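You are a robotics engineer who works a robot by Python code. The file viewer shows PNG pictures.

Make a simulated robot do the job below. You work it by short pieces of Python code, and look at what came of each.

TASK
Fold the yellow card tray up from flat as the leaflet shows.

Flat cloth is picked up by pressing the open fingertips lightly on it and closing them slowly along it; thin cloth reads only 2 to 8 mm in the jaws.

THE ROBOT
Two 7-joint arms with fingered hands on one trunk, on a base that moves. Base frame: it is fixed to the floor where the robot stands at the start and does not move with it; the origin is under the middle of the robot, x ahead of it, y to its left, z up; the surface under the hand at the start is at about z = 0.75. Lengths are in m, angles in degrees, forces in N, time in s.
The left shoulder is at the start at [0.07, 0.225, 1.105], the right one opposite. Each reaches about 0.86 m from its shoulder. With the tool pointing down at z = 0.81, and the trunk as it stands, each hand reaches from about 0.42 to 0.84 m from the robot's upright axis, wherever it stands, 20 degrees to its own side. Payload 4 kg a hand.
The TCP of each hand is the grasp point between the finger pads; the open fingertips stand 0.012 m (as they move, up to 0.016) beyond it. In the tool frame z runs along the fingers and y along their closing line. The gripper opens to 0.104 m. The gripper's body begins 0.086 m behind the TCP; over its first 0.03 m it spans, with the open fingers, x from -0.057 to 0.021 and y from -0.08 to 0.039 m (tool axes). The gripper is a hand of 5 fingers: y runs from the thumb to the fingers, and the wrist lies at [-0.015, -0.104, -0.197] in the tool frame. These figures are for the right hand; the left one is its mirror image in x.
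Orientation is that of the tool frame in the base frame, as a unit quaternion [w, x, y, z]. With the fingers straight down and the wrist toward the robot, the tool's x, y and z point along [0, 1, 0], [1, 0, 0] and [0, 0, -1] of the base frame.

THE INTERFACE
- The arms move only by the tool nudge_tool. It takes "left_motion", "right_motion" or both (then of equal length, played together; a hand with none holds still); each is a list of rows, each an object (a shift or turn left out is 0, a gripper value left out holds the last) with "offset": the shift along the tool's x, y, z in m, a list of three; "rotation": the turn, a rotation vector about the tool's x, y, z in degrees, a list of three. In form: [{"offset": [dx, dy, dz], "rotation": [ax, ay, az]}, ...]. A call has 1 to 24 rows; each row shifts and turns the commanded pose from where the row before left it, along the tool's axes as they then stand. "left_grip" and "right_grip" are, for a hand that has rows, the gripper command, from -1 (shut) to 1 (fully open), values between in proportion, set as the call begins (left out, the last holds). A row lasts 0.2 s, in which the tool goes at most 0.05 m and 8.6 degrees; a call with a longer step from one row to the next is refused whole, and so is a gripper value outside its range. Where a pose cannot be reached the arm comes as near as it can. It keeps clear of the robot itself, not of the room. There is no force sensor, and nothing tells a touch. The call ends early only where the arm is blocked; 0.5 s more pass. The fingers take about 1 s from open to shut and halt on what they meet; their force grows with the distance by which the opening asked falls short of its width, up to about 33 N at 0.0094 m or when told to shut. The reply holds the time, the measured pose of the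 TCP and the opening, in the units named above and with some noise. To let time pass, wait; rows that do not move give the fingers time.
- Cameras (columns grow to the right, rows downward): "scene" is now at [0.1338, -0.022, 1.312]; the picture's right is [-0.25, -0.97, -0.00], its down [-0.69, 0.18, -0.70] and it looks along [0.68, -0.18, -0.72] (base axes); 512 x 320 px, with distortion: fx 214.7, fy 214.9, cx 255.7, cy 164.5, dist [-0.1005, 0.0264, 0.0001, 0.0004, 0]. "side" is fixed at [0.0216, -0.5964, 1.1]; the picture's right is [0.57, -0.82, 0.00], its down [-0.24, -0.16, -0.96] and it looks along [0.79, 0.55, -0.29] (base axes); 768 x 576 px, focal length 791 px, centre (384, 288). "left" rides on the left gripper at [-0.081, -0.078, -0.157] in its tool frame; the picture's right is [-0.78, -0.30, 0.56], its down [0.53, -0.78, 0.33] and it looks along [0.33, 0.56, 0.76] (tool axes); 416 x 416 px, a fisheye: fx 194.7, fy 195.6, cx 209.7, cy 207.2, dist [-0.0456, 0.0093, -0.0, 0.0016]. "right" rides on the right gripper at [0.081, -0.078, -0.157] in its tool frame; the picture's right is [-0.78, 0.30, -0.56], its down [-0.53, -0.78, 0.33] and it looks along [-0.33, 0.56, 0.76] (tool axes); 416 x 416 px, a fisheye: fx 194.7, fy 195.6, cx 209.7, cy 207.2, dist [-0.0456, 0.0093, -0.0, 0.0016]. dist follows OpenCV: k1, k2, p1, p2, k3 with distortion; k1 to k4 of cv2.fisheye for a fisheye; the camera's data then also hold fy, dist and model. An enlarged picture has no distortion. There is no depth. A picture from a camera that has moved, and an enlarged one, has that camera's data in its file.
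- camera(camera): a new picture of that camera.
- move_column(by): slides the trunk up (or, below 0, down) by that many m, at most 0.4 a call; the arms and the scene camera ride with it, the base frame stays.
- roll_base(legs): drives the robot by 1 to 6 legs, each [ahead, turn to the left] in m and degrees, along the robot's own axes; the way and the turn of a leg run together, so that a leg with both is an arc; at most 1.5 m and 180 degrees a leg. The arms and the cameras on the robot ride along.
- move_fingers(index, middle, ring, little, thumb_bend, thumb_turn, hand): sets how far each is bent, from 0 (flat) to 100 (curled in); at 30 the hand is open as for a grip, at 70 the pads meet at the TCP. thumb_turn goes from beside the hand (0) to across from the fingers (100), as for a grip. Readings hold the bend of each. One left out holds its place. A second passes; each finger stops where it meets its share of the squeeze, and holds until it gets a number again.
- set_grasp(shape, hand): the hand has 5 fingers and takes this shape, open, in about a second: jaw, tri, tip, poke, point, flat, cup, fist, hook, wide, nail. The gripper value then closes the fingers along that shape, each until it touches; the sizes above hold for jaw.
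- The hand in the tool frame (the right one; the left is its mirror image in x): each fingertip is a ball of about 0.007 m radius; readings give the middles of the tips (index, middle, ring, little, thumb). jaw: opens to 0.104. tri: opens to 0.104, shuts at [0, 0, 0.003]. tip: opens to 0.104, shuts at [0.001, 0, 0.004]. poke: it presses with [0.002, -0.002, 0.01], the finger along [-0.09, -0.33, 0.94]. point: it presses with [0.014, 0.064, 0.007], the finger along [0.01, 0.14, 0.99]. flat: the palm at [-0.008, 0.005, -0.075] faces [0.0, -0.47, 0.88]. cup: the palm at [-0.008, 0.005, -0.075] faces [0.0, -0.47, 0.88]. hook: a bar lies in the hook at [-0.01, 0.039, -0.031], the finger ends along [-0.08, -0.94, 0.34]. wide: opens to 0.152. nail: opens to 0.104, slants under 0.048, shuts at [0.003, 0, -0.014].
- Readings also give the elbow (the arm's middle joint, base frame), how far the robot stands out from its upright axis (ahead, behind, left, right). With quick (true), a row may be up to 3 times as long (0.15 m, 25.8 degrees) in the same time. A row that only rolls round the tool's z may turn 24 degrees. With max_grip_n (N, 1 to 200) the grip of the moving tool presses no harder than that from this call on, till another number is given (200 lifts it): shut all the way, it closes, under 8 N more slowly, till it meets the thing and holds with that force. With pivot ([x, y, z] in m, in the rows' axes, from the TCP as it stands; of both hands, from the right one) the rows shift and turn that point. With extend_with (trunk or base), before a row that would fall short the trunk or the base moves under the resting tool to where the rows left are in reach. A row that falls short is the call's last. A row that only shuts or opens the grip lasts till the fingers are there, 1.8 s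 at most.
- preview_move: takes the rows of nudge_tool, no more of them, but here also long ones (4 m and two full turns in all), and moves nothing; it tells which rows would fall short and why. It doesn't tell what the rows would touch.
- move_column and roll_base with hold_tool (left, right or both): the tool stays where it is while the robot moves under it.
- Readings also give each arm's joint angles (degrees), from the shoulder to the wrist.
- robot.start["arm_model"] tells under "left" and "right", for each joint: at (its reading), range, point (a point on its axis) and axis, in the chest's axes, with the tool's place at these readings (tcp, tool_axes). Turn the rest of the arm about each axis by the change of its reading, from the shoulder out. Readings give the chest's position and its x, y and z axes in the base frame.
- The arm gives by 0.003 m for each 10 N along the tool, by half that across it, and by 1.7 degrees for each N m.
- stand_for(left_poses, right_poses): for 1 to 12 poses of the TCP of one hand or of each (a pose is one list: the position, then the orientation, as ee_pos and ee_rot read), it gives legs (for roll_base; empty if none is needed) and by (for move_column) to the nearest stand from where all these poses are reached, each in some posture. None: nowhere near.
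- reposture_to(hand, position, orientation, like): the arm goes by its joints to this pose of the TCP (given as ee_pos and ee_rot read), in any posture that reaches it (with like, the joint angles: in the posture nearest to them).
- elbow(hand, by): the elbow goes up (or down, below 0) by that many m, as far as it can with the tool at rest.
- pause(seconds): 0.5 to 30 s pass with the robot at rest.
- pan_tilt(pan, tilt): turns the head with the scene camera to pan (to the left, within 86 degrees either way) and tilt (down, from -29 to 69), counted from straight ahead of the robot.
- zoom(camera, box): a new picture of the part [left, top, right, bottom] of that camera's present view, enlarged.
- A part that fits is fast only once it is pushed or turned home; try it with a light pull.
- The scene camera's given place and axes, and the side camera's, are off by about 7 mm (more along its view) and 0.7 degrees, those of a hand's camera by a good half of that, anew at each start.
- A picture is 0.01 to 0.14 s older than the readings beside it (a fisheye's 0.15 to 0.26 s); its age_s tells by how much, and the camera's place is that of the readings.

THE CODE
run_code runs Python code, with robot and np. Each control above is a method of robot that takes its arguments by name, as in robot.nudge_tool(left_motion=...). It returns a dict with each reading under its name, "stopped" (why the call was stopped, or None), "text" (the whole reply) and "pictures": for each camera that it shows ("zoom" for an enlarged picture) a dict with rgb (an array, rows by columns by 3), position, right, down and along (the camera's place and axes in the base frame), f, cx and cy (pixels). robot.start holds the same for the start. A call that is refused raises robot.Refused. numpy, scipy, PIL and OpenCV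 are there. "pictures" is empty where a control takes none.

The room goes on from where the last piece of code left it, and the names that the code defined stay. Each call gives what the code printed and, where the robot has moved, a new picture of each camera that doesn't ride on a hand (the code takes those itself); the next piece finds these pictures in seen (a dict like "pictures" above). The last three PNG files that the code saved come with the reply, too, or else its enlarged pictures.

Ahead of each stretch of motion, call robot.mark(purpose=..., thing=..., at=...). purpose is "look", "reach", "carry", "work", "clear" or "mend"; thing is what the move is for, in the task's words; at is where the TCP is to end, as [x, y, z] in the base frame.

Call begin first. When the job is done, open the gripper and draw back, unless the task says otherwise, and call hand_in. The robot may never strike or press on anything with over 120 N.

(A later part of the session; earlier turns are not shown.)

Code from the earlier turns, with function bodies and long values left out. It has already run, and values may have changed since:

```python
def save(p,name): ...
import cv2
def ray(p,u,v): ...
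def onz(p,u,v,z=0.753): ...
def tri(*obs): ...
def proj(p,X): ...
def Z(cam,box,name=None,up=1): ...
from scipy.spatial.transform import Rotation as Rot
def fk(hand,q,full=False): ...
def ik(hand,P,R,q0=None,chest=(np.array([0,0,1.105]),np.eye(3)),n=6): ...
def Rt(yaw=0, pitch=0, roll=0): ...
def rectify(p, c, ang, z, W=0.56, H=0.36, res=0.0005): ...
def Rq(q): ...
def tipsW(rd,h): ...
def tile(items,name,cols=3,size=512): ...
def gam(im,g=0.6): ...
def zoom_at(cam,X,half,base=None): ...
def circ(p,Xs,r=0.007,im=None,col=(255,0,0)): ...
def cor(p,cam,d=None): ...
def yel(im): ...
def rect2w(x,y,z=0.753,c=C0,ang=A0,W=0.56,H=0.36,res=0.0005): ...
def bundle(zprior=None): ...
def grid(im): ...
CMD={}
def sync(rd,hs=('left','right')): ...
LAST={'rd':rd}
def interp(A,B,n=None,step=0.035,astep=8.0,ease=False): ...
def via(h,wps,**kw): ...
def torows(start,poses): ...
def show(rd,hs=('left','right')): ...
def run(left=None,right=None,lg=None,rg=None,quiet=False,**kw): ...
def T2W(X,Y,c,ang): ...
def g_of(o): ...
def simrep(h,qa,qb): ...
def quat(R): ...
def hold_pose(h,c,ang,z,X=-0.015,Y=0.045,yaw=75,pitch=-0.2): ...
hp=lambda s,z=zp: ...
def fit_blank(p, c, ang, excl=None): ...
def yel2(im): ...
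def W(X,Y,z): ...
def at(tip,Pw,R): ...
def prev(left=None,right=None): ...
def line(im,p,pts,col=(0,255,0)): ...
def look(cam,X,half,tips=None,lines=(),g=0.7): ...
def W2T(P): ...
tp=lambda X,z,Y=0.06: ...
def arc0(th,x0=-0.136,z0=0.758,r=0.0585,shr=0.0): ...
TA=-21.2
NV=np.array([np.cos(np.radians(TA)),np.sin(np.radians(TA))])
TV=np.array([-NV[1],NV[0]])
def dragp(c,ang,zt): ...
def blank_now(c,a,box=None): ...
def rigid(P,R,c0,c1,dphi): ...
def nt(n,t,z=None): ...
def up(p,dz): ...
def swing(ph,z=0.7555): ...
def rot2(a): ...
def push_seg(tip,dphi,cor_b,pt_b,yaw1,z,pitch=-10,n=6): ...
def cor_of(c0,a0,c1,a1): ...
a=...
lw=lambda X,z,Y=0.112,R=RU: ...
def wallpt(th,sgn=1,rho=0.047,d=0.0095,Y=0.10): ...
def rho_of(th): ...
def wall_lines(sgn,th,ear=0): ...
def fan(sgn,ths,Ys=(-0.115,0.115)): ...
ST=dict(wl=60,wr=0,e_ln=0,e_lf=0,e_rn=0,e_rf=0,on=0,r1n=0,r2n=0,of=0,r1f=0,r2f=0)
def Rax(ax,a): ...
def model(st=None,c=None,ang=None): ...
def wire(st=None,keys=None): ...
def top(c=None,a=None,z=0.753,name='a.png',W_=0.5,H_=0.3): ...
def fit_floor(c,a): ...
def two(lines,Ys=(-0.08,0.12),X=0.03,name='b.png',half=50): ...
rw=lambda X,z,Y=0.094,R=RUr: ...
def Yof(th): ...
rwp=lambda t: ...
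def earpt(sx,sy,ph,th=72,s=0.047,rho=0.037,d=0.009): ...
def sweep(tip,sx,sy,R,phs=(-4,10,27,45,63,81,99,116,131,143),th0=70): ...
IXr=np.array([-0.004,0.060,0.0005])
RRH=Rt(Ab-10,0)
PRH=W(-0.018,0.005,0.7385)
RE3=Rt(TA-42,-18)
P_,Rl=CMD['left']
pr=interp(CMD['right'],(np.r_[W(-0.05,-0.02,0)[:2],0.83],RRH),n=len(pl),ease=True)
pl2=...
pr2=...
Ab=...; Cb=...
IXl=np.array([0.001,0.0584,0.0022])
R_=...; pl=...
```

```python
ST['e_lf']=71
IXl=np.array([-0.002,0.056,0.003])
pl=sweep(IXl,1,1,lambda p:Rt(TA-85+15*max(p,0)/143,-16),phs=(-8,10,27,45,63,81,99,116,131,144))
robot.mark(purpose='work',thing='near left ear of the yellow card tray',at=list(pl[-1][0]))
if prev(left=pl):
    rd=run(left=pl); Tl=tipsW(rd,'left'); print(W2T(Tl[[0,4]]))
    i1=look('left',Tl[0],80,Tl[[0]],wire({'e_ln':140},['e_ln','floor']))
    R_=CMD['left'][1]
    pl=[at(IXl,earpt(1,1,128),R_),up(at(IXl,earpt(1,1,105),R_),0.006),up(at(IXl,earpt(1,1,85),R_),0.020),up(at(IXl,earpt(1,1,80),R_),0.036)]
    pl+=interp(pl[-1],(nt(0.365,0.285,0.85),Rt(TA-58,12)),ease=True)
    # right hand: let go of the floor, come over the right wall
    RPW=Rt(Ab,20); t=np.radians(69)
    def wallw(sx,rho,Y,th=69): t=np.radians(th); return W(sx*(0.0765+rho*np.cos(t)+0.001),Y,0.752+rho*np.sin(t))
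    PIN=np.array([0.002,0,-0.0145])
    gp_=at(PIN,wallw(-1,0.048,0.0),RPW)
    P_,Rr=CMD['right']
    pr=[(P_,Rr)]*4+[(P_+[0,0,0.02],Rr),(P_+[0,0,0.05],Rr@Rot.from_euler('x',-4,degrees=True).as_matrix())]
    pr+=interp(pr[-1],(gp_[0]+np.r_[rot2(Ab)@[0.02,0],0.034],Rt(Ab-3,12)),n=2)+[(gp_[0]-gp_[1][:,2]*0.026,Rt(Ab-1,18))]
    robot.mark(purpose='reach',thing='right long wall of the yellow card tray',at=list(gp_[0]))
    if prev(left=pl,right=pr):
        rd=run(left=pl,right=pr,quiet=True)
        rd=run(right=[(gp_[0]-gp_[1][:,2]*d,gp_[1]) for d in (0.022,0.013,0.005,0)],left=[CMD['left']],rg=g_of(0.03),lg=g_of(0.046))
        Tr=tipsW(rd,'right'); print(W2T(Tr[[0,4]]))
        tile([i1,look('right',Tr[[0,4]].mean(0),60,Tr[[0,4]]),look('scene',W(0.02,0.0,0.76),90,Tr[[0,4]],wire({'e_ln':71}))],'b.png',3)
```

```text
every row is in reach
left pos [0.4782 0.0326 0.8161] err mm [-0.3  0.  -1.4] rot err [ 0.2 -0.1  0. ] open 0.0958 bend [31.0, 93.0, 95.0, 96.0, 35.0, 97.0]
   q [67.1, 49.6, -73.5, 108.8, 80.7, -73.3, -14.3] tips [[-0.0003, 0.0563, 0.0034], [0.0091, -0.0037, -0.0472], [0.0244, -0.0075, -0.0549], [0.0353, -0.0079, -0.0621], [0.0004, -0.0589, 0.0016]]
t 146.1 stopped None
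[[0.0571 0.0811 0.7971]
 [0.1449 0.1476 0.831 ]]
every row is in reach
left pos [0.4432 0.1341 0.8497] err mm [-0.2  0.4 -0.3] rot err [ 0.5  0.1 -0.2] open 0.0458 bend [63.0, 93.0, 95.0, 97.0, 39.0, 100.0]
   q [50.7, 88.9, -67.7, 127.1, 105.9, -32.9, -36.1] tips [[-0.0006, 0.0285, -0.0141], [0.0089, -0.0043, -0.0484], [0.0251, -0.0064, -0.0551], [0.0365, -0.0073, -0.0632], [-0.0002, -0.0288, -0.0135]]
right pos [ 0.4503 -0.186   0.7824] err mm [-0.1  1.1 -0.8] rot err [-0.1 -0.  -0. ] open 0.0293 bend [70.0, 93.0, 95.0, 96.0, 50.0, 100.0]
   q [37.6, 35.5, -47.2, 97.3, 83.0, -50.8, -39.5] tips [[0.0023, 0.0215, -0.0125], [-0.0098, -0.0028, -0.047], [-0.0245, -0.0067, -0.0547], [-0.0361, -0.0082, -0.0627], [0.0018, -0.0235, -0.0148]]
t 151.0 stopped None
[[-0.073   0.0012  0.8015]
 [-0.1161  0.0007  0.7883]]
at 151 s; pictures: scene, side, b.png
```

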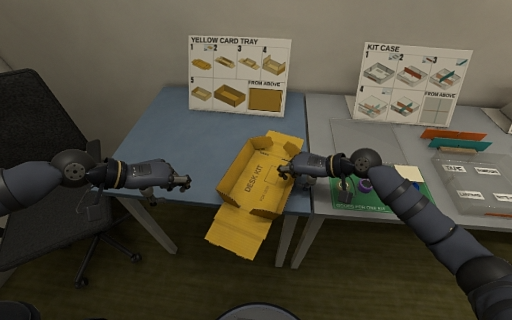

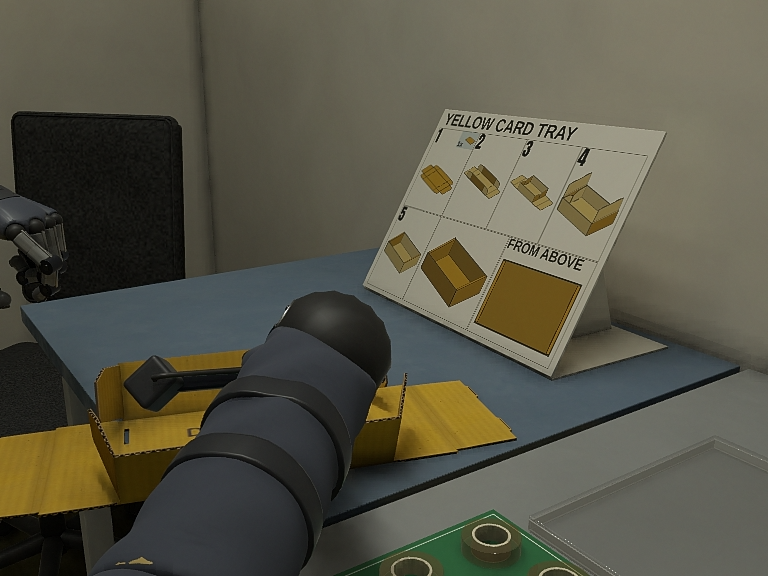

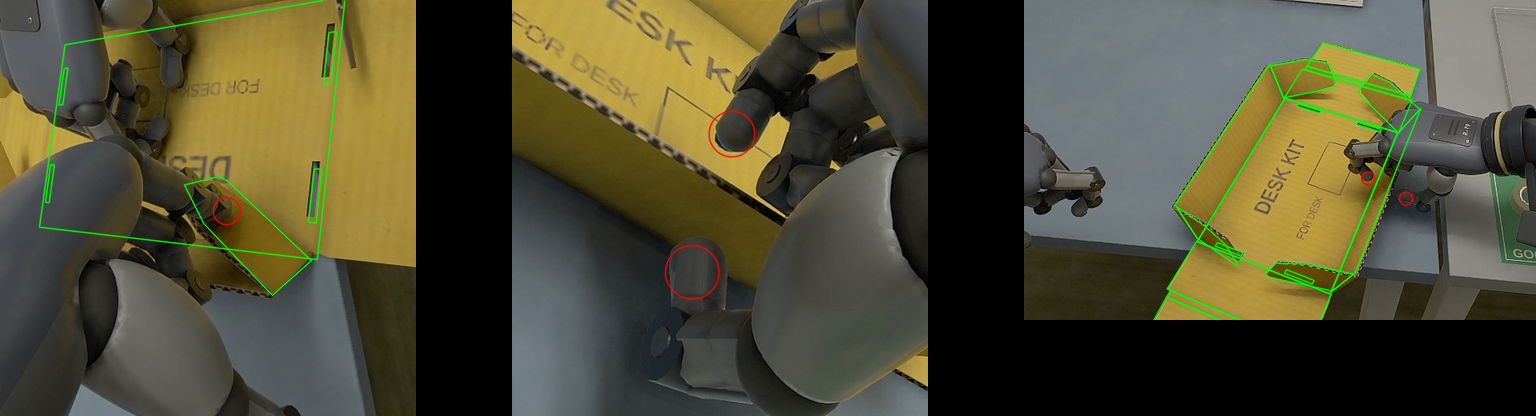

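```python
ST['e_ln']=71
robot.mark(purpose='carry',thing='yellow card tray',at=list(CMD['right'][0]))
rd=run(right=[CMD['right']],rg=-1.0,max_grip_n=14)
c0,a0=Cb.copy(),Ab; Cg=nt(0.503,0.06); Ag=TA+35
P0,R0=CMD['right']; pr=[]
for k in range(1,9):
    s=k/8; s=0.6*s+0.4*(0.5-0.5*np.cos(np.pi*s))
    pr.append(rigid(P0+[0,0,0.001],R0,c0,c0+(Cg-c0)*s,(Ag-3-a0)*s))
robot.mark(purpose='carry',thing='yellow card tray',at=list(pr[-1][0]))
if prev(right=pr):
    rd=run(right=pr)
    def refit(cands):
        best=(None,None,-1)
        for c,a in cands:
            try:
                r=fit_floor(c,a)
                if r[2]>best[2]: best=r
                if r[2]>0.7: break
            except Exception as e: pass
        print(best, None if best[0] is None else (best[0]@NV,best[0]@TV,best[1]-TA)); return best
    c_,a_,cc=refit([(Cg,Ag),(Cg,Ag+4),(Cg,Ag-3),(Cg,Ag+8)])
    Cb,Ab=(c_,a_) if cc>0.4 else (Cg,Ag)
    tile([grid(top())],'a.png',1)
```

```text
right pos [ 0.4504 -0.186   0.7823] err mm [-0.   1.1 -0.9] rot err [ 0.1 -0.1  0.1] open 0.0009 bend [77.0, 95.0, 97.0, 98.0, 100.0, 100.0]
   q [37.6, 35.5, -47.2, 97.3, 83.0, -50.7, -39.6] tips [[0.0042, 0.0027, -0.0162], [-0.0088, -0.0028, -0.0498], [-0.0257, -0.0075, -0.0582], [-0.0357, -0.0077, -0.0644], [0.0026, -0.0104, -0.0156]]
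t 152.7 stopped None
every row is in reach
right pos [ 0.401  -0.1441  0.7844] err mm [-1.9  0.6  0.2] rot err [-0.  -0.1  0.1] open 0.0001 bend [76.0, 100.0, 100.0, 100.0, 50.0, 100.0]
   q [14.5, 25.7, -42.7, 126.1, 9.2, -63.0, 24.7] tips [[0.0051, 0.0033, -0.0142], [-0.0079, -0.0014, -0.0579], [-0.0253, -0.0041, -0.0658], [-0.0373, -0.0064, -0.0702], [0.002, -0.0104, -0.0156]]
t 155.0 stopped None
(array([ 0.4819, -0.113 ]), 18.018613815307617, 0.7558379069951535) (np.float64(0.49019303286450944), np.float64(0.06888289798404157), 39.21861381530762)
at 155 s; pictures: scene, side, a.png
```

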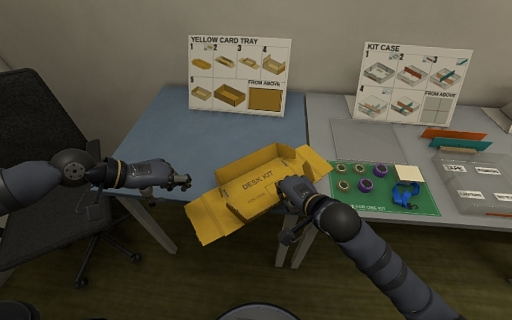

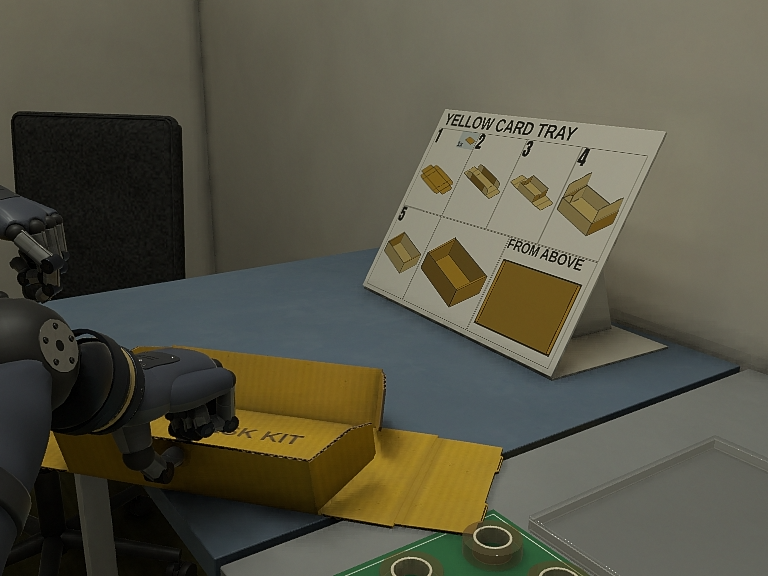

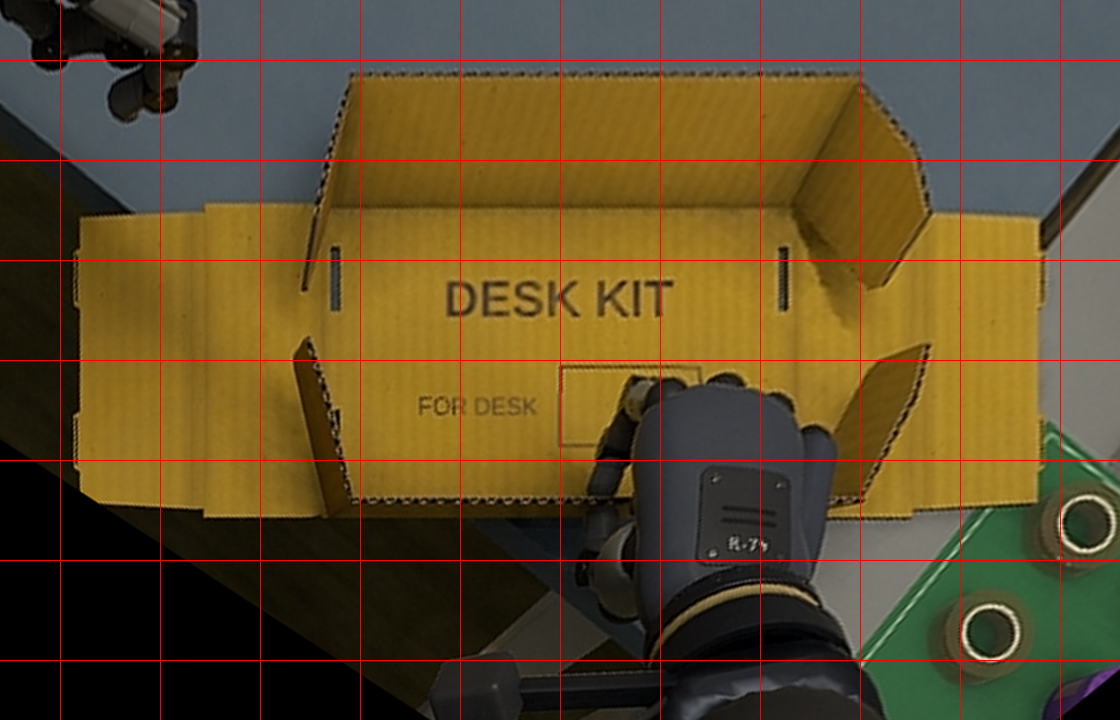

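```python
P0,R0=CMD['right']; d=np.r_[0.017*NV+0.022*TV,0]
robot.mark(purpose='carry',thing='yellow card tray',at=list(P0+d))
rd=run(right=[(P0+d*0.4,R0),(P0+d*0.85,R0),(P0+d-[0,0,0.001],R0)],quiet=True)
Cb=Cb+d[:2]
robot.mark(purpose='clear',thing='right long wall of the yellow card tray',at=list(P0+d+[0,0,0.04]))
rd=run(right=[CMD['right']],rg=g_of(0.036),max_grip_n=200,quiet=True)
P0,R0=CMD['right']
RRH=Rt(TA+85,0); PRH=W(0.0,-0.042,0.7365)
pr=[(P0-R0[:,2]*0.012+[0,0,0.003],R0),(P0-R0[:,2]*0.022+[0,0,0.014],R0)]
pr+=interp(pr[-1],(np.r_[PRH[:2],0.815],Rt(TA+76,0)),astep=8.4)
pr+=interp(pr[-1],(np.r_[PRH[:2],0.752],RRH),n=3)+[(np.r_[PRH[:2],0.743],RRH),(PRH,RRH)]
robot.mark(purpose='reach',thing='floor of the yellow card tray',at=list(PRH))
if prev(right=pr):
    rd=run(right=pr)
    c_,a_,cc=refit([(Cb,Ab),(Cb,Ab+3)])
    if cc>0.4: Cb,Ab=c_,a_
    tile([grid(top())],'a.png',1)
    Tl=tipsW(rd,'left'); show(rd,['left'])
    i1=look('right',Tl[[0,4]].mean(0)+[0,0,0.03],35,Tl); pA=LAST['right']
    i2=look('left',Tl[[0,4]].mean(0)+[0,0,0.03],90,Tl); pB=LAST['left']
    i3=look('scene',Tl[[0,4]].mean(0)+[0,0,0.03],42,Tl); pC=LAST['scene']
    tile([i1,i2,i3],'b.png',3)
```

```text
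every row is in reach
right pos [ 0.5184 -0.1365  0.7456] err mm [-0.3  2.1  9.1] rot err [ 0.  -0.5  0.2] open 0.037 bend [68.0, 93.0, 95.0, 96.0, 46.0, 100.0]
   q [50.7, 11.1, -51.0, 69.7, 69.3, -71.7, -46.2] tips [[0.0018, 0.0255, -0.0143], [-0.0084, -0.004, -0.0472], [-0.025, -0.0072, -0.0566], [-0.0371, -0.0082, -0.0618], [0.0017, -0.0266, -0.0147]]
t 160.3 stopped None
(array([ 0.5053, -0.0999]), 16.737653732299805, 0.5990753457905008) (np.float64(0.5072818781572059), np.float64(0.0895794149871695), 37.93765373229981)
left pos [0.4409 0.1331 0.8516] err mm [-2.5 -0.6  1.6] rot err [-0.1  0.1 -0.1] open 0.0439 bend [61.0, 93.0, 95.0, 96.0, 39.0, 100.0]
   q [50.6, 89.1, -67.7, 127.1, 107.0, -32.6, -36.9] tips [[-0.0006, 0.0305, -0.0131], [0.0094, -0.0031, -0.047], [0.0256, -0.0075, -0.0545], [0.0359, -0.0082, -0.061], [-0.0012, -0.0307, -0.0139]]
t 160.3 stopped None
at 160 s; pictures: scene, side, a.png, b.png
```

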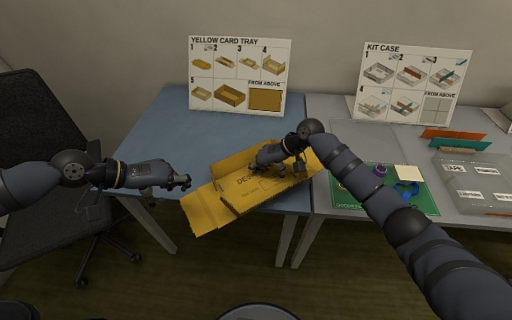

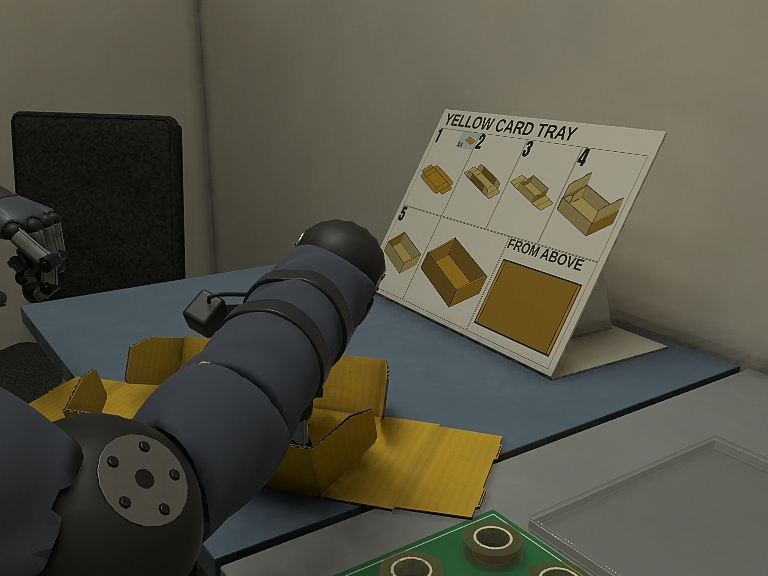

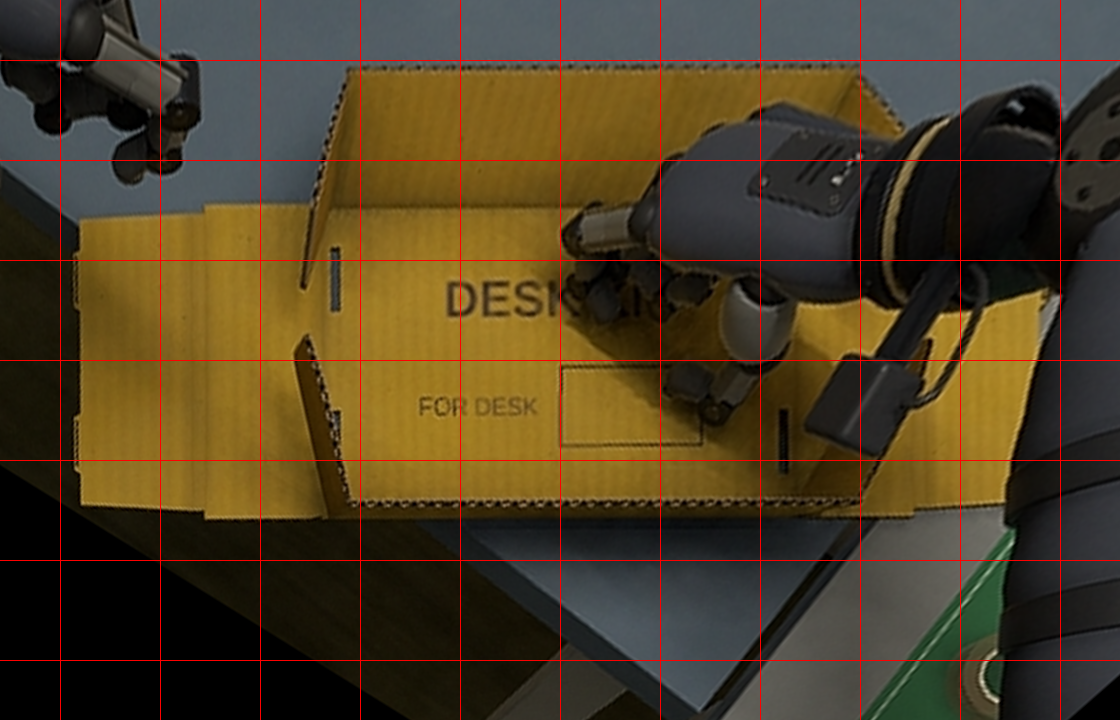

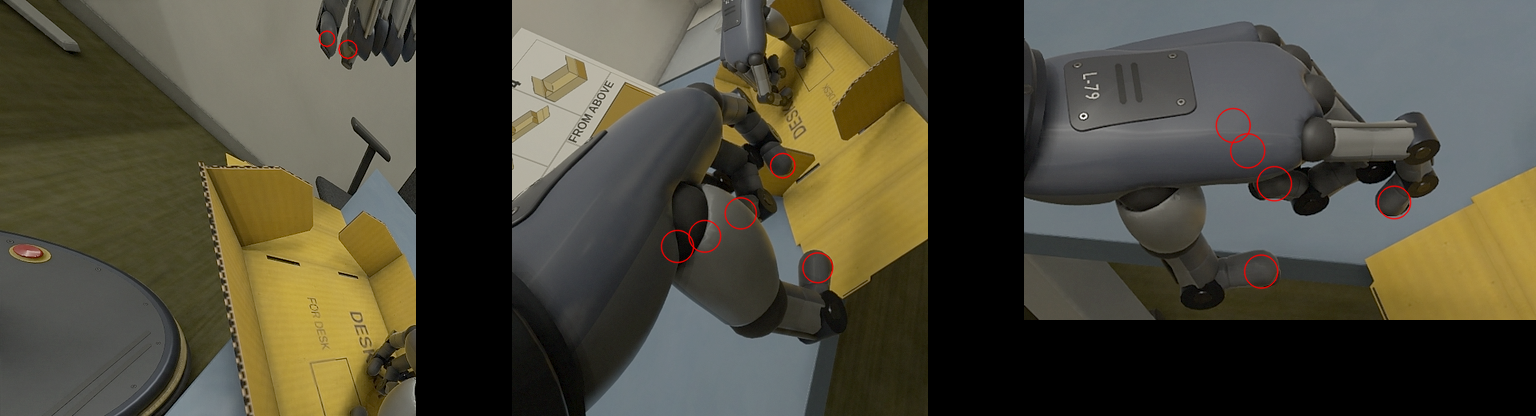

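```python
Pl,Rl=np.array(rd['left_ee_pos']),Rq(rd['left_ee_rot'])
def intool(p,u,v,x):
    o,d=ray(p,u,v); o=Rl.T@(o-Pl); d=Rl.T@d; return o+d*(x-o[0])/d[0]
for k,(u,v,x) in dict(iPIP=(400,148,-0.0095),iDIP=(400,186,-0.008),iMCP=(295,140,-0.004),tIP=(179,295,-0.008),mDIP=(286,203,0.002),mPIP=(350,172,0.002),itip=(370,203,-0.001),ttip=(238,272,-0.001),tMCP=(150,240,0.002)).items(): print(k,intool(pC,u,v,x))
ch=(np.array(rd['chest position']),np.array(rd['chest axes']).T)
TH=np.array([-0.001,-0.030,-0.0138])
yawL=Ab-90
for nm,(Y,z,pt) in dict(p1a=(0.255,0.735,20),p1b=(0.13,0.84,20),p2a=(0.25,0.75,55),p2b=(0.15,0.78,60),p2c=(0.128,0.79,40),p2d=(0.128,0.775,0)).items():
    P,R=at(TH,W(0,Y,z),Rt(yawL,pt))
    e,q=ik('left',P,R,q0=[30,60,-50,110,90,-20,-30],chest=ch,n=3); p,r,pts=fk('left',q,True)
    print(nm,round(e,1),q.round(0),'elbow',ch[0]+ch[1]@pts[3],'wrist',ch[0]+ch[1]@pts[5])
s=cor(robot.camera(camera='scene')['pictures']['scene'],'scene')
print('chair',onz(s,113,187,0.66),onz(s,100,240,0.45),onz(s,80,150,0.9),onz(s,75,75,0.95))
```

```text
iPIP [-0.0095  0.0582 -0.0453]
iDIP [-0.008   0.0471 -0.0221]
iMCP [-0.004   0.0279 -0.0715]
tIP [-0.008  -0.0505 -0.0255]
mDIP [ 0.002   0.0042 -0.0344]
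mPIP [ 0.002   0.0325 -0.0333]
itip [-0.001   0.0304 -0.0129]
ttip [-0.001  -0.0308 -0.0127]
tMCP [ 0.002  -0.0444 -0.0521]
p1a 0.0 [  3.  75. -38. 118. 100. -16. -48.] elbow [0.2539 0.5147 1.0061] wrist [0.409  0.2759 0.8819]
p1b 0.0 [ 38.  60. -51. 121.  67. -37.  -2.] elbow [0.3328 0.4455 0.9714] wrist [0.445  0.1562 0.9869]
p2a 0.0 [  2.  74. -51. 104.  30.  44.  19.] elbow [0.2494 0.5139 0.9982] wrist [0.3931 0.3289 0.7942]
p2b 0.0 [-10.  28.  -3. 105. 125. -43. -95.] elbow [0.148  0.3842 0.8145] wrist [0.421  0.2361 0.8072]
p2c 0.0 [ 12.  56. -37. 114. 104. -15. -55.] elbow [0.2711 0.4572 0.9185] wrist [0.4334 0.1948 0.8826]
p2d 0.0 [ 47.  50. -63. 112.  61. -55.   3.] elbow [0.3679 0.3945 0.9584] wrist [0.4623 0.0985 0.9584]
chair [0.6895 0.4286 0.66  ] [0.5943 0.5789 0.45  ] [0.642 0.397 0.9  ] [1.0629 0.508  0.95  ]
at 160 s; pictures: none, as the robot has not moved
```

```python
from scipy.optimize import minimize
import matplotlib; matplotlib.use('Agg'); import matplotlib.pyplot as plt
LS=(0.0605,0.008,0.056)
def chain(a):
    p=np.zeros(2);pts=[p];s=0
    for L,x in zip(LS,a):
        s+=x;p=p+L*np.array([-np.cos(s),np.sin(s)]);pts.append(p)
    return np.array(pts)
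def hand2d(u,h,pitch,op):
    # thumb tip at (u,h); returns capsules in (inward, up)
    w=op/2+0.007; k=(0.046-op)/0.046
    tt=np.array([-w,-0.014]); 
    J=dict(tt=tt,ti=tt+[-0.021,-0.006],tm=np.array([-0.047+0.008*k,-0.052]),it=np.array([w,-0.0135]),id=np.array([w+0.017,-0.021]),ip=np.array([0.058-0.02*k,-0.045+0.006*k]),im=np.array([0.022,-0.078]),
           mt=np.array([-0.004,-0.047]),md=np.array([0.006,-0.034]),mp=np.array([0.031,-0.034]),mm=np.array([0.022,-0.078]))
    c,s=np.cos(np.radians(pitch)),np.sin(np.radians(pitch))
    Q={n:np.array([u+(p-tt)[0]*c+(p-tt)[1]*s,h+(p-tt)[0]*s-(p-tt)[1]*c]) for n,p in J.items()}
    caps=[('tt','ti',.0078),('ti','tm',.008),('it','id',.0072),('id','ip',.0075),('ip','im',.008),('mt','md',.007),('md','mp',.0075),('mp','mm',.008)]
    return [(Q[a],Q[b],r) for a,b,r in caps],Q
def segd(P,A,B):
    d=B-A;t=np.clip(((P-A)@d)/(d@d),0,1);return np.linalg.norm(P-A-t[:,None]*d,axis=1)
SS=np.linspace(0,1,16)[:,None]
def sim(path,a0,mx0,kk=0.30,plot=None,sub=6):
    a=np.radians(a0);mx=np.radians(mx0);out=[];prev_=np.array(path[0],float)
    for wp in path:
        wp=np.array(wp,float)
        for j in range(1,sub+1):
            x=prev_+(wp-prev_)*j/sub; caps,Q=hand2d(*x)
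            def E(b):
                m=np.maximum(mx,b); e=np.sum(np.where(b>mx,0.25*kk*b**2-0.125*kk*mx**2,0.5*kk*(b-0.5*mx)**2))
                c=chain(b); P=np.vstack([c[0]+(c[1]-c[0])*SS,c[2]+(c[3]-c[2])*SS])
                for A,B,r in caps: e+=0.5*4000*np.clip(r+0.0015-segd(P,A,B).min(),0,1)**2
                e+=0.5*20*max(0,b[0]-np.pi/2)**2
                if b[0]+b[1]+b[2]>2.2 and c[3][0]>0.003:
                    ed=min(segd(np.array([[0.003,0.060]]),c[1],c[2])[0],segd(np.array([[0.003,0.060]]),c[2],c[3])[0])
                return e+0.002*np.sum((b-a)**2)
            r=minimize(E,a,method='L-BFGS-B',bounds=[(v-0.12,v+0.12) for v in a]); a=r.x; mx=np.maximum(mx,a)
        prev_=wp; out.append((wp,a.copy(),caps))
    if plot:
        n=len(out);fig,ax=plt.subplots((n+5)//6,6,figsize=(15,2.7*((n+5)//6)));ax=ax.ravel()
        for (wp,b,caps),A_ in zip(out,ax):
            c=chain(b);A_.plot(*c.T,'y',lw=3);A_.plot([0,0.1],[0,0],'y',lw=3);A_.plot([0.003,0.003],[0,0.062],'g')
            for A,B,r in caps:A_.plot(*np.array([A,B]).T,'k',lw=11,solid_capstyle='round',alpha=.5)
            A_.set_xlim(-.15,.09);A_.set_ylim(-.05,.17);A_.set_aspect('equal');A_.set_title(str(np.degrees(b).round(0)),fontsize=9);A_.set_xticks([]);A_.set_yticks([])
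        plt.tight_layout();plt.savefig(plot,dpi=95);plt.close()
    return np.degrees(a),np.degrees(mx),out
def p1pt(tr,s=0.041,d=0.0095):
    t=np.radians(tr); b=np.radians(tr*0.95*(s+0.008*np.cos(t)+0.0605*np.cos(2*t))/(s+0.004))
    if tr>33: b=np.radians(max(np.degrees(b),48))
    c=chain([b,t,t]); ang=b+2*t; p=c[2]+s*np.array([-np.cos(ang),np.sin(ang)])+d*np.array([-np.sin(ang),-np.cos(ang)])
    return p
P1=[(*p1pt(t),20,0.046) for t in (0,3,6.5,10.5,15,20,25,30,36,42)]
print(np.array(P1).round(4))
a,mx,_=sim(P1,[0,0,0],[0,0,0]); print(a,mx,chain(np.radians(mx/2)).round(4))
P2=[(-0.135,0.0,50,.046),(-0.115,0.002,52,.046),(-0.095,0.008,55,.046),(-0.075,0.016,57,.046),(-0.057,0.022,58,.046),(-0.042,0.026,58,.046),(-0.030,0.030,57,.046),(-0.019,0.036,54,.046),(-0.010,0.040,48,.046),
    (-0.009,0.040,40,.046),(-0.009,0.040,32,.046),(-0.009,0.040,24,.046),(-0.009,0.039,16,.046),(-0.009,0.036,8,.044),(-0.009,0.031,2,.04),(-0.009,0.027,0,.028),(-0.009,0.024,0,.018),(-0.009,0.024,0,.010)]
a2,mx2,_=sim(P2,mx/2,mx,plot='a.png'); print(a2,mx2)
```

```text
Traceback (most recent call last):
  File "code73", line 3, in <module>
    import matplotlib; matplotlib.use('Agg'); import matplotlib.pyplot as plt
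    ^^^^^^^^^^^^^^^^^
ModuleNotFoundError: No module named 'matplotlib'
at 160 s; pictures: none, as the robot has not moved
```

```python
from scipy.optimize import minimize
LS=(0.0605,0.008,0.056)
def chain(a):
    p=np.zeros(2);pts=[p];s=0
    for L,x in zip(LS,a):
        s+=x;p=p+L*np.array([-np.cos(s),np.sin(s)]);pts.append(p)
    return np.array(pts)
def hand2d(u,h,pitch,op):
    w=op/2+0.007; k=(0.046-op)/0.046
    tt=np.array([-w,-0.014]); 
    J=dict(tt=tt,ti=tt+[-0.021,-0.006],tm=np.array([-0.047+0.008*k,-0.052]),it=np.array([w,-0.0135]),id=np.array([w+0.017,-0.021]),ip=np.array([0.058-0.02*k,-0.045+0.006*k]),im=np.array([0.022,-0.078]),
           mt=np.array([-0.004,-0.047]),md=np.array([0.006,-0.034]),mp=np.array([0.031,-0.034]),mm=np.array([0.022,-0.078]))
    c,s=np.cos(np.radians(pitch)),np.sin(np.radians(pitch))
    Q={n:np.array([u+(p-tt)[0]*c+(p-tt)[1]*s,h+(p-tt)[0]*s-(p-tt)[1]*c]) for n,p in J.items()}
    caps=[('tt','ti',.0078),('ti','tm',.008),('it','id',.0072),('id','ip',.0075),('ip','im',.008),('mt','md',.007),('md','mp',.0075),('mp','mm',.008)]
    return [(Q[a],Q[b],r) for a,b,r in caps],Q
def segd(P,A,B):
    d=B-A;t=np.clip(((P-A)@d)/(d@d),0,1);return np.linalg.norm(P-A-t[:,None]*d,axis=1)
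SS=np.linspace(0,1,24)[:,None]
def sim(path,a0,mx0,kk=0.30,plot=None,sub=6):
    a=np.radians(a0);mx=np.radians(mx0);out=[];prev_=np.array(path[0],float)
    for wp in path:
        wp=np.array(wp,float)
        for j in range(1,sub+1):
            x=prev_+(wp-prev_)*j/sub; caps,Q=hand2d(*x)
            def E(b):
                e=np.sum(np.where(b>mx,0.25*kk*b**2-0.125*kk*mx**2,0.5*kk*(b-0.5*mx)**2))
                c=chain(b); P=np.vstack([c[0]+(c[1]-c[0])*SS,c[2]+(c[3]-c[2])*SS])
                for A,B,r in caps: e+=0.5*4000*np.clip(r+0.0015-segd(P,A,B).min(),0,1)**2
                e+=0.5*20*max(0,b[0]-np.pi/2)**2
                return e+0.002*np.sum((b-a)**2)
            r=minimize(E,a,method='L-BFGS-B',bounds=[(v-0.08,v+0.08) for v in a]); a=r.x; mx=np.maximum(mx,a)
        prev_=wp; out.append((wp,a.copy(),caps))
    if plot:
        ims=[]
        for wp,b,caps in out:
            im=np.full((240,255,3),255,'uint8'); f=lambda p:(int((p[0]+0.16)*1000),int((0.18-p[1])*1000))
            for A,B,r in caps: cv2.line(im,f(A),f(B),(130,130,130),int(2*r*1000))
            c=chain(b); cv2.polylines(im,[np.array([f(p) for p in [(0.1,0)]+list(c)])],False,(220,150,0),3); cv2.line(im,f((0.003,0)),f((0.003,0.062)),(0,160,0),1)
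            cv2.putText(im,str(np.degrees(b).round(0)),(5,15),0,0.45,(0,0,0)); ims.append(im)
        tile(ims,plot,6)
    return np.degrees(a),np.degrees(mx),out
def p1pt(tr,s=0.041,d=0.0095):
    t=np.radians(tr); b=np.radians(tr*0.95*(s+0.008*np.cos(t)+0.0605*np.cos(2*t))/(s+0.004))
    if tr>33: b=np.radians(max(np.degrees(b),48))
    c=chain([b,t,t]); ang=b+2*t; p=c[2]+s*np.array([-np.cos(ang),np.sin(ang)])+d*np.array([-np.sin(ang),-np.cos(ang)])
    return p
P1=[(*p1pt(t),20,0.046) for t in (0,3,6.5,10.5,15,20,25,30,36,42)]
print(np.array(P1).round(4))
a,mx,_=sim(P1,[0,0,0],[0,0,0],plot='b.png'); print(a,mx,chain(np.radians(mx/2)).round(4))
P2=[(-0.135,0.0,50,.046),(-0.115,0.002,52,.046),(-0.095,0.008,55,.046),(-0.075,0.016,57,.046),(-0.057,0.022,58,.046),(-0.042,0.026,58,.046),(-0.030,0.030,57,.046),(-0.019,0.036,54,.046),(-0.010,0.040,48,.046),
    (-0.009,0.040,40,.046),(-0.009,0.040,32,.046),(-0.009,0.040,24,.046),(-0.009,0.039,16,.046),(-0.009,0.036,8,.044),(-0.009,0.031,2,.04),(-0.009,0.027,0,.028),(-0.009,0.024,0,.018),(-0.009,0.024,0,.010)]
a2,mx2,_=sim(P2,mx/2,mx,plot='a.png'); print(a2,mx2)
robot.camera(camera='side');
```

```text
[[-0.1095 -0.0095 20.      0.046 ]
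 [-0.11    0.0086 20.      0.046 ]
 [-0.1066  0.0291 20.      0.046 ]
 [-0.0981  0.0503 20.      0.046 ]
 [-0.0844  0.0697 20.      0.046 ]
 [-0.0667  0.0846 20.      0.046 ]
 [-0.0498  0.0928 20.      0.046 ]
 [-0.036   0.0957 20.      0.046 ]
 [-0.0253  0.0943 20.      0.046 ]
 [-0.0201  0.0898 20.      0.046 ]]
[57.025  38.1679 31.0645] [57.3254 38.1679 31.0645] [[ 0.      0.    ]
 [-0.0531  0.029 ]
 [-0.0585  0.0349]
 [-0.0836  0.085 ]]
[74.1502 90.369  82.8314] [89.6841 90.8544 83.4385]
at 160 s; pictures: b.png, a.png
```

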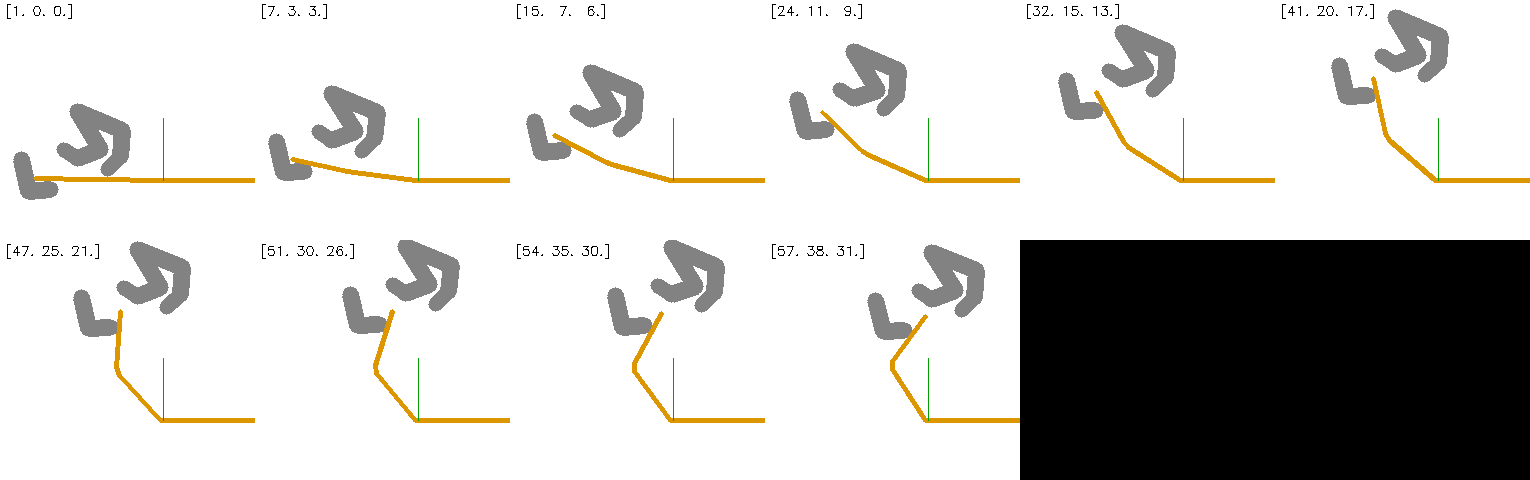

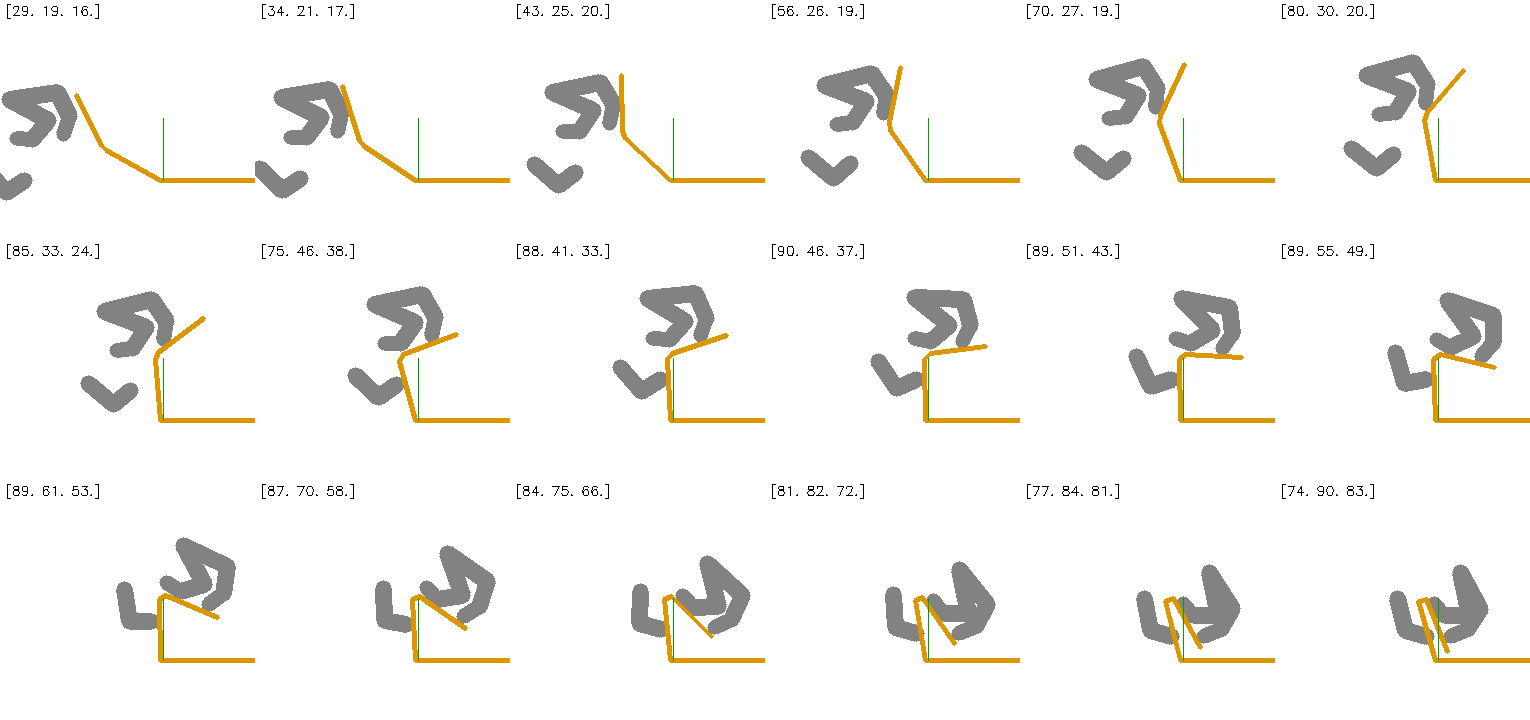

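```python
def endp(tip,sy,u,h,pitch,X=0.0,dyaw=0): return at(tip,W(X,sy*(0.1175-u),0.7515+h),Rt(Ab-90*sy+dyaw,pitch))
TH=np.array([-0.0012,-0.0303,-0.0138])
pl=via('left',[endp(TH,1,-0.150,0.035,26)],step=0.03)
pl+=[endp(TH,1,-0.149,0.012,29),endp(TH,1,-0.145,-0.005,30),endp(TH,1,-0.138,-0.013,30),endp(TH,1,-0.124,-0.0135,30),endp(TH,1,-0.111,-0.013,30)]
lift=[endp(TH,1,*p1pt(t,s=0.042),30) for t in (0.5,3,6.5,10.5,15,20,25,30,36)]
robot.mark(purpose='reach',thing='near end wall of the yellow card tray',at=list(pl[-1][0]))
if prev(left=pl+lift):
    rd=run(left=pl); Tl=tipsW(rd,'left'); print(W2T(Tl[[0,4]]),rd['left_elbow'])
    tile([look('left',Tl[4],70,Tl[[0,4]]),look('scene',W(0.0,0.17,0.76),60,Tl[[0,4]],wire())],'b.png',2)
```

```text
every row is in reach
left pos [0.4489 0.0866 0.7414] err mm [-1.3 -0.9 -0.3] rot err [ 0.1 -0.1 -0.2] open 0.0439 bend [61.0, 93.0, 95.0, 96.0, 39.0, 100.0]
   q [2.0, 70.6, -38.1, 114.8, 134.1, -13.0, -84.3] tips [[-0.0006, 0.0305, -0.0131], [0.0094, -0.0031, -0.047], [0.0256, -0.0075, -0.0545], [0.0359, -0.0082, -0.061], [-0.0012, -0.0307, -0.0139]]
t 163.7 stopped None
[[-0.001   0.175   0.768 ]
 [-0.0014  0.2284  0.7382]] [0.2537, 0.5074, 0.9871]
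at 164 s; pictures: scene, side, b.png
```

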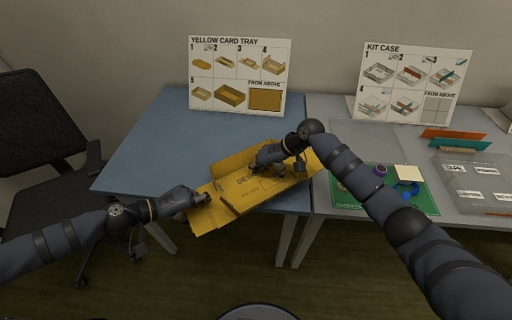

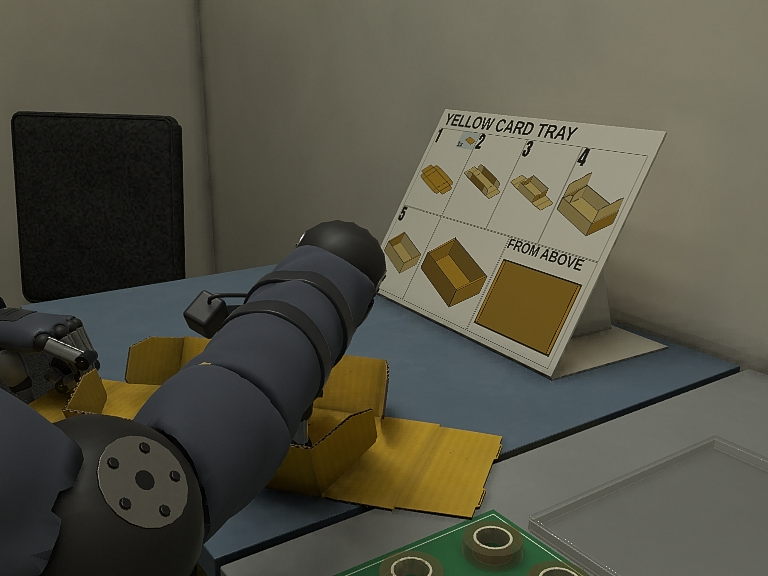

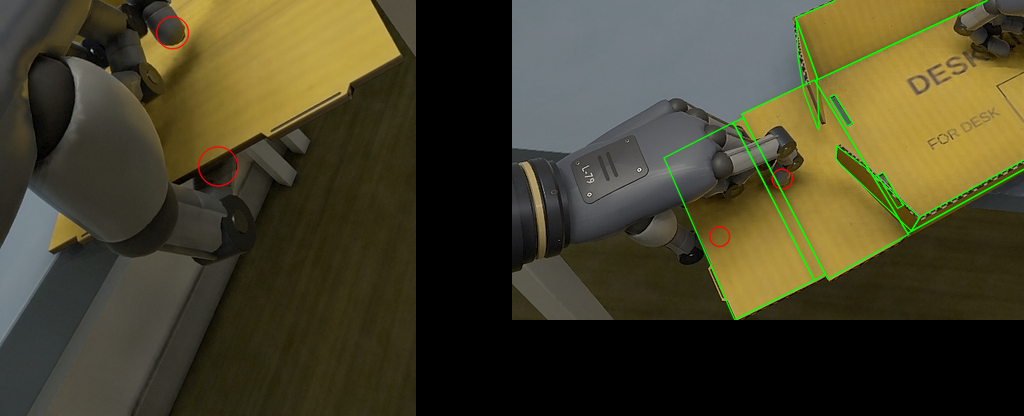

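```python
robot.mark(purpose='work',thing='near end wall of the yellow card tray',at=list(lift[-1][0]))
rd=run(left=lift); Tl=tipsW(rd,'left'); print(W2T(Tl[[0,4]]),rd['left_elbow'])
st={'on':54,'r1n':35,'r2n':30}
tile([look('right',W(0,0.13,0.8),80,Tl[[0,4]]),cv2.resize(look('scene',W(0.0,0.13,0.79),60,Tl[[0,4]],wire(st,['floor','on','r1n','r2n'])),None,fx=1.5,fy=1.5)],'b.png',2)
```

```text
left pos [0.4739 0.0055 0.8521] err mm [-1.   0.   2.5] rot err [ 0.2 -0.  -0.1] open 0.0453 bend [61.0, 93.0, 95.0, 96.0, 40.0, 100.0]
   q [46.9, 69.9, -67.9, 122.9, 70.5, -15.3, -2.6] tips [[-0.0006, 0.0305, -0.0131], [0.0094, -0.0031, -0.047], [0.0256, -0.0075, -0.0545], [0.0359, -0.0082, -0.061], [-0.0008, -0.0312, -0.015]]
t 166.0 stopped None
[[-0.0004  0.09    0.8786]
 [-0.0005  0.1445  0.8496]] [0.3258, 0.475, 1.0211]
at 166 s; pictures: scene, side, b.png
```

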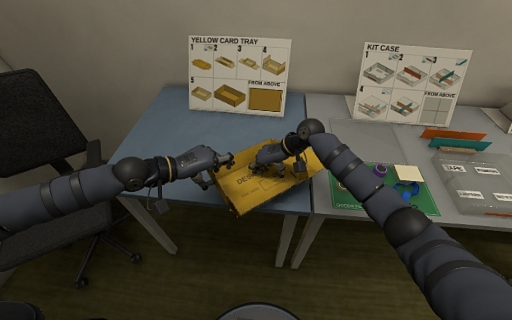

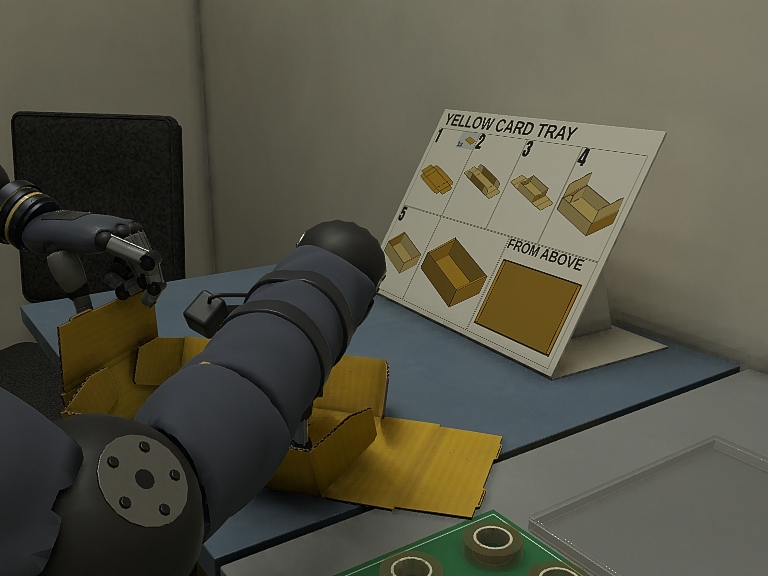

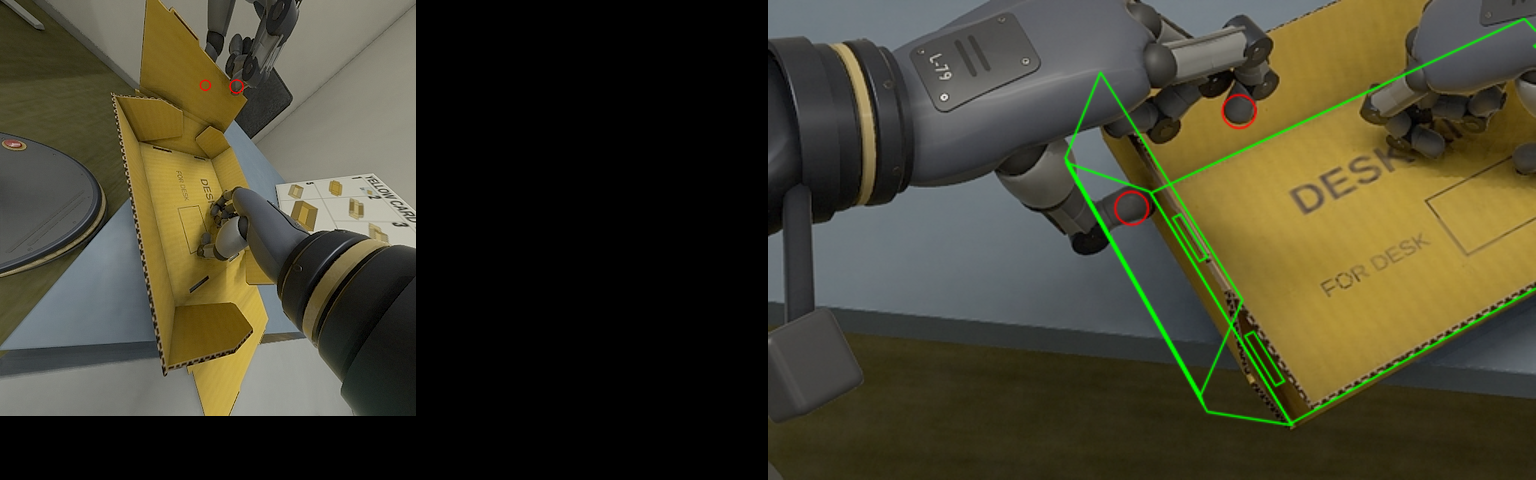

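```python
st={'on':76,'r1n':2,'r2n':2,'e_ln':80,'e_rn':80}
tile([look('side',W(0,0.14,0.82),80,None,wire(st,['on','r1n','r2n'])),cv2.resize(look('right',W(0,0.13,0.8),45,None,wire(st,['on','r1n','r2n','floor'])),None,fx=1.38,fy=1.38)],'b.png',2)
```

```text
at 166 s; pictures: b.png
```

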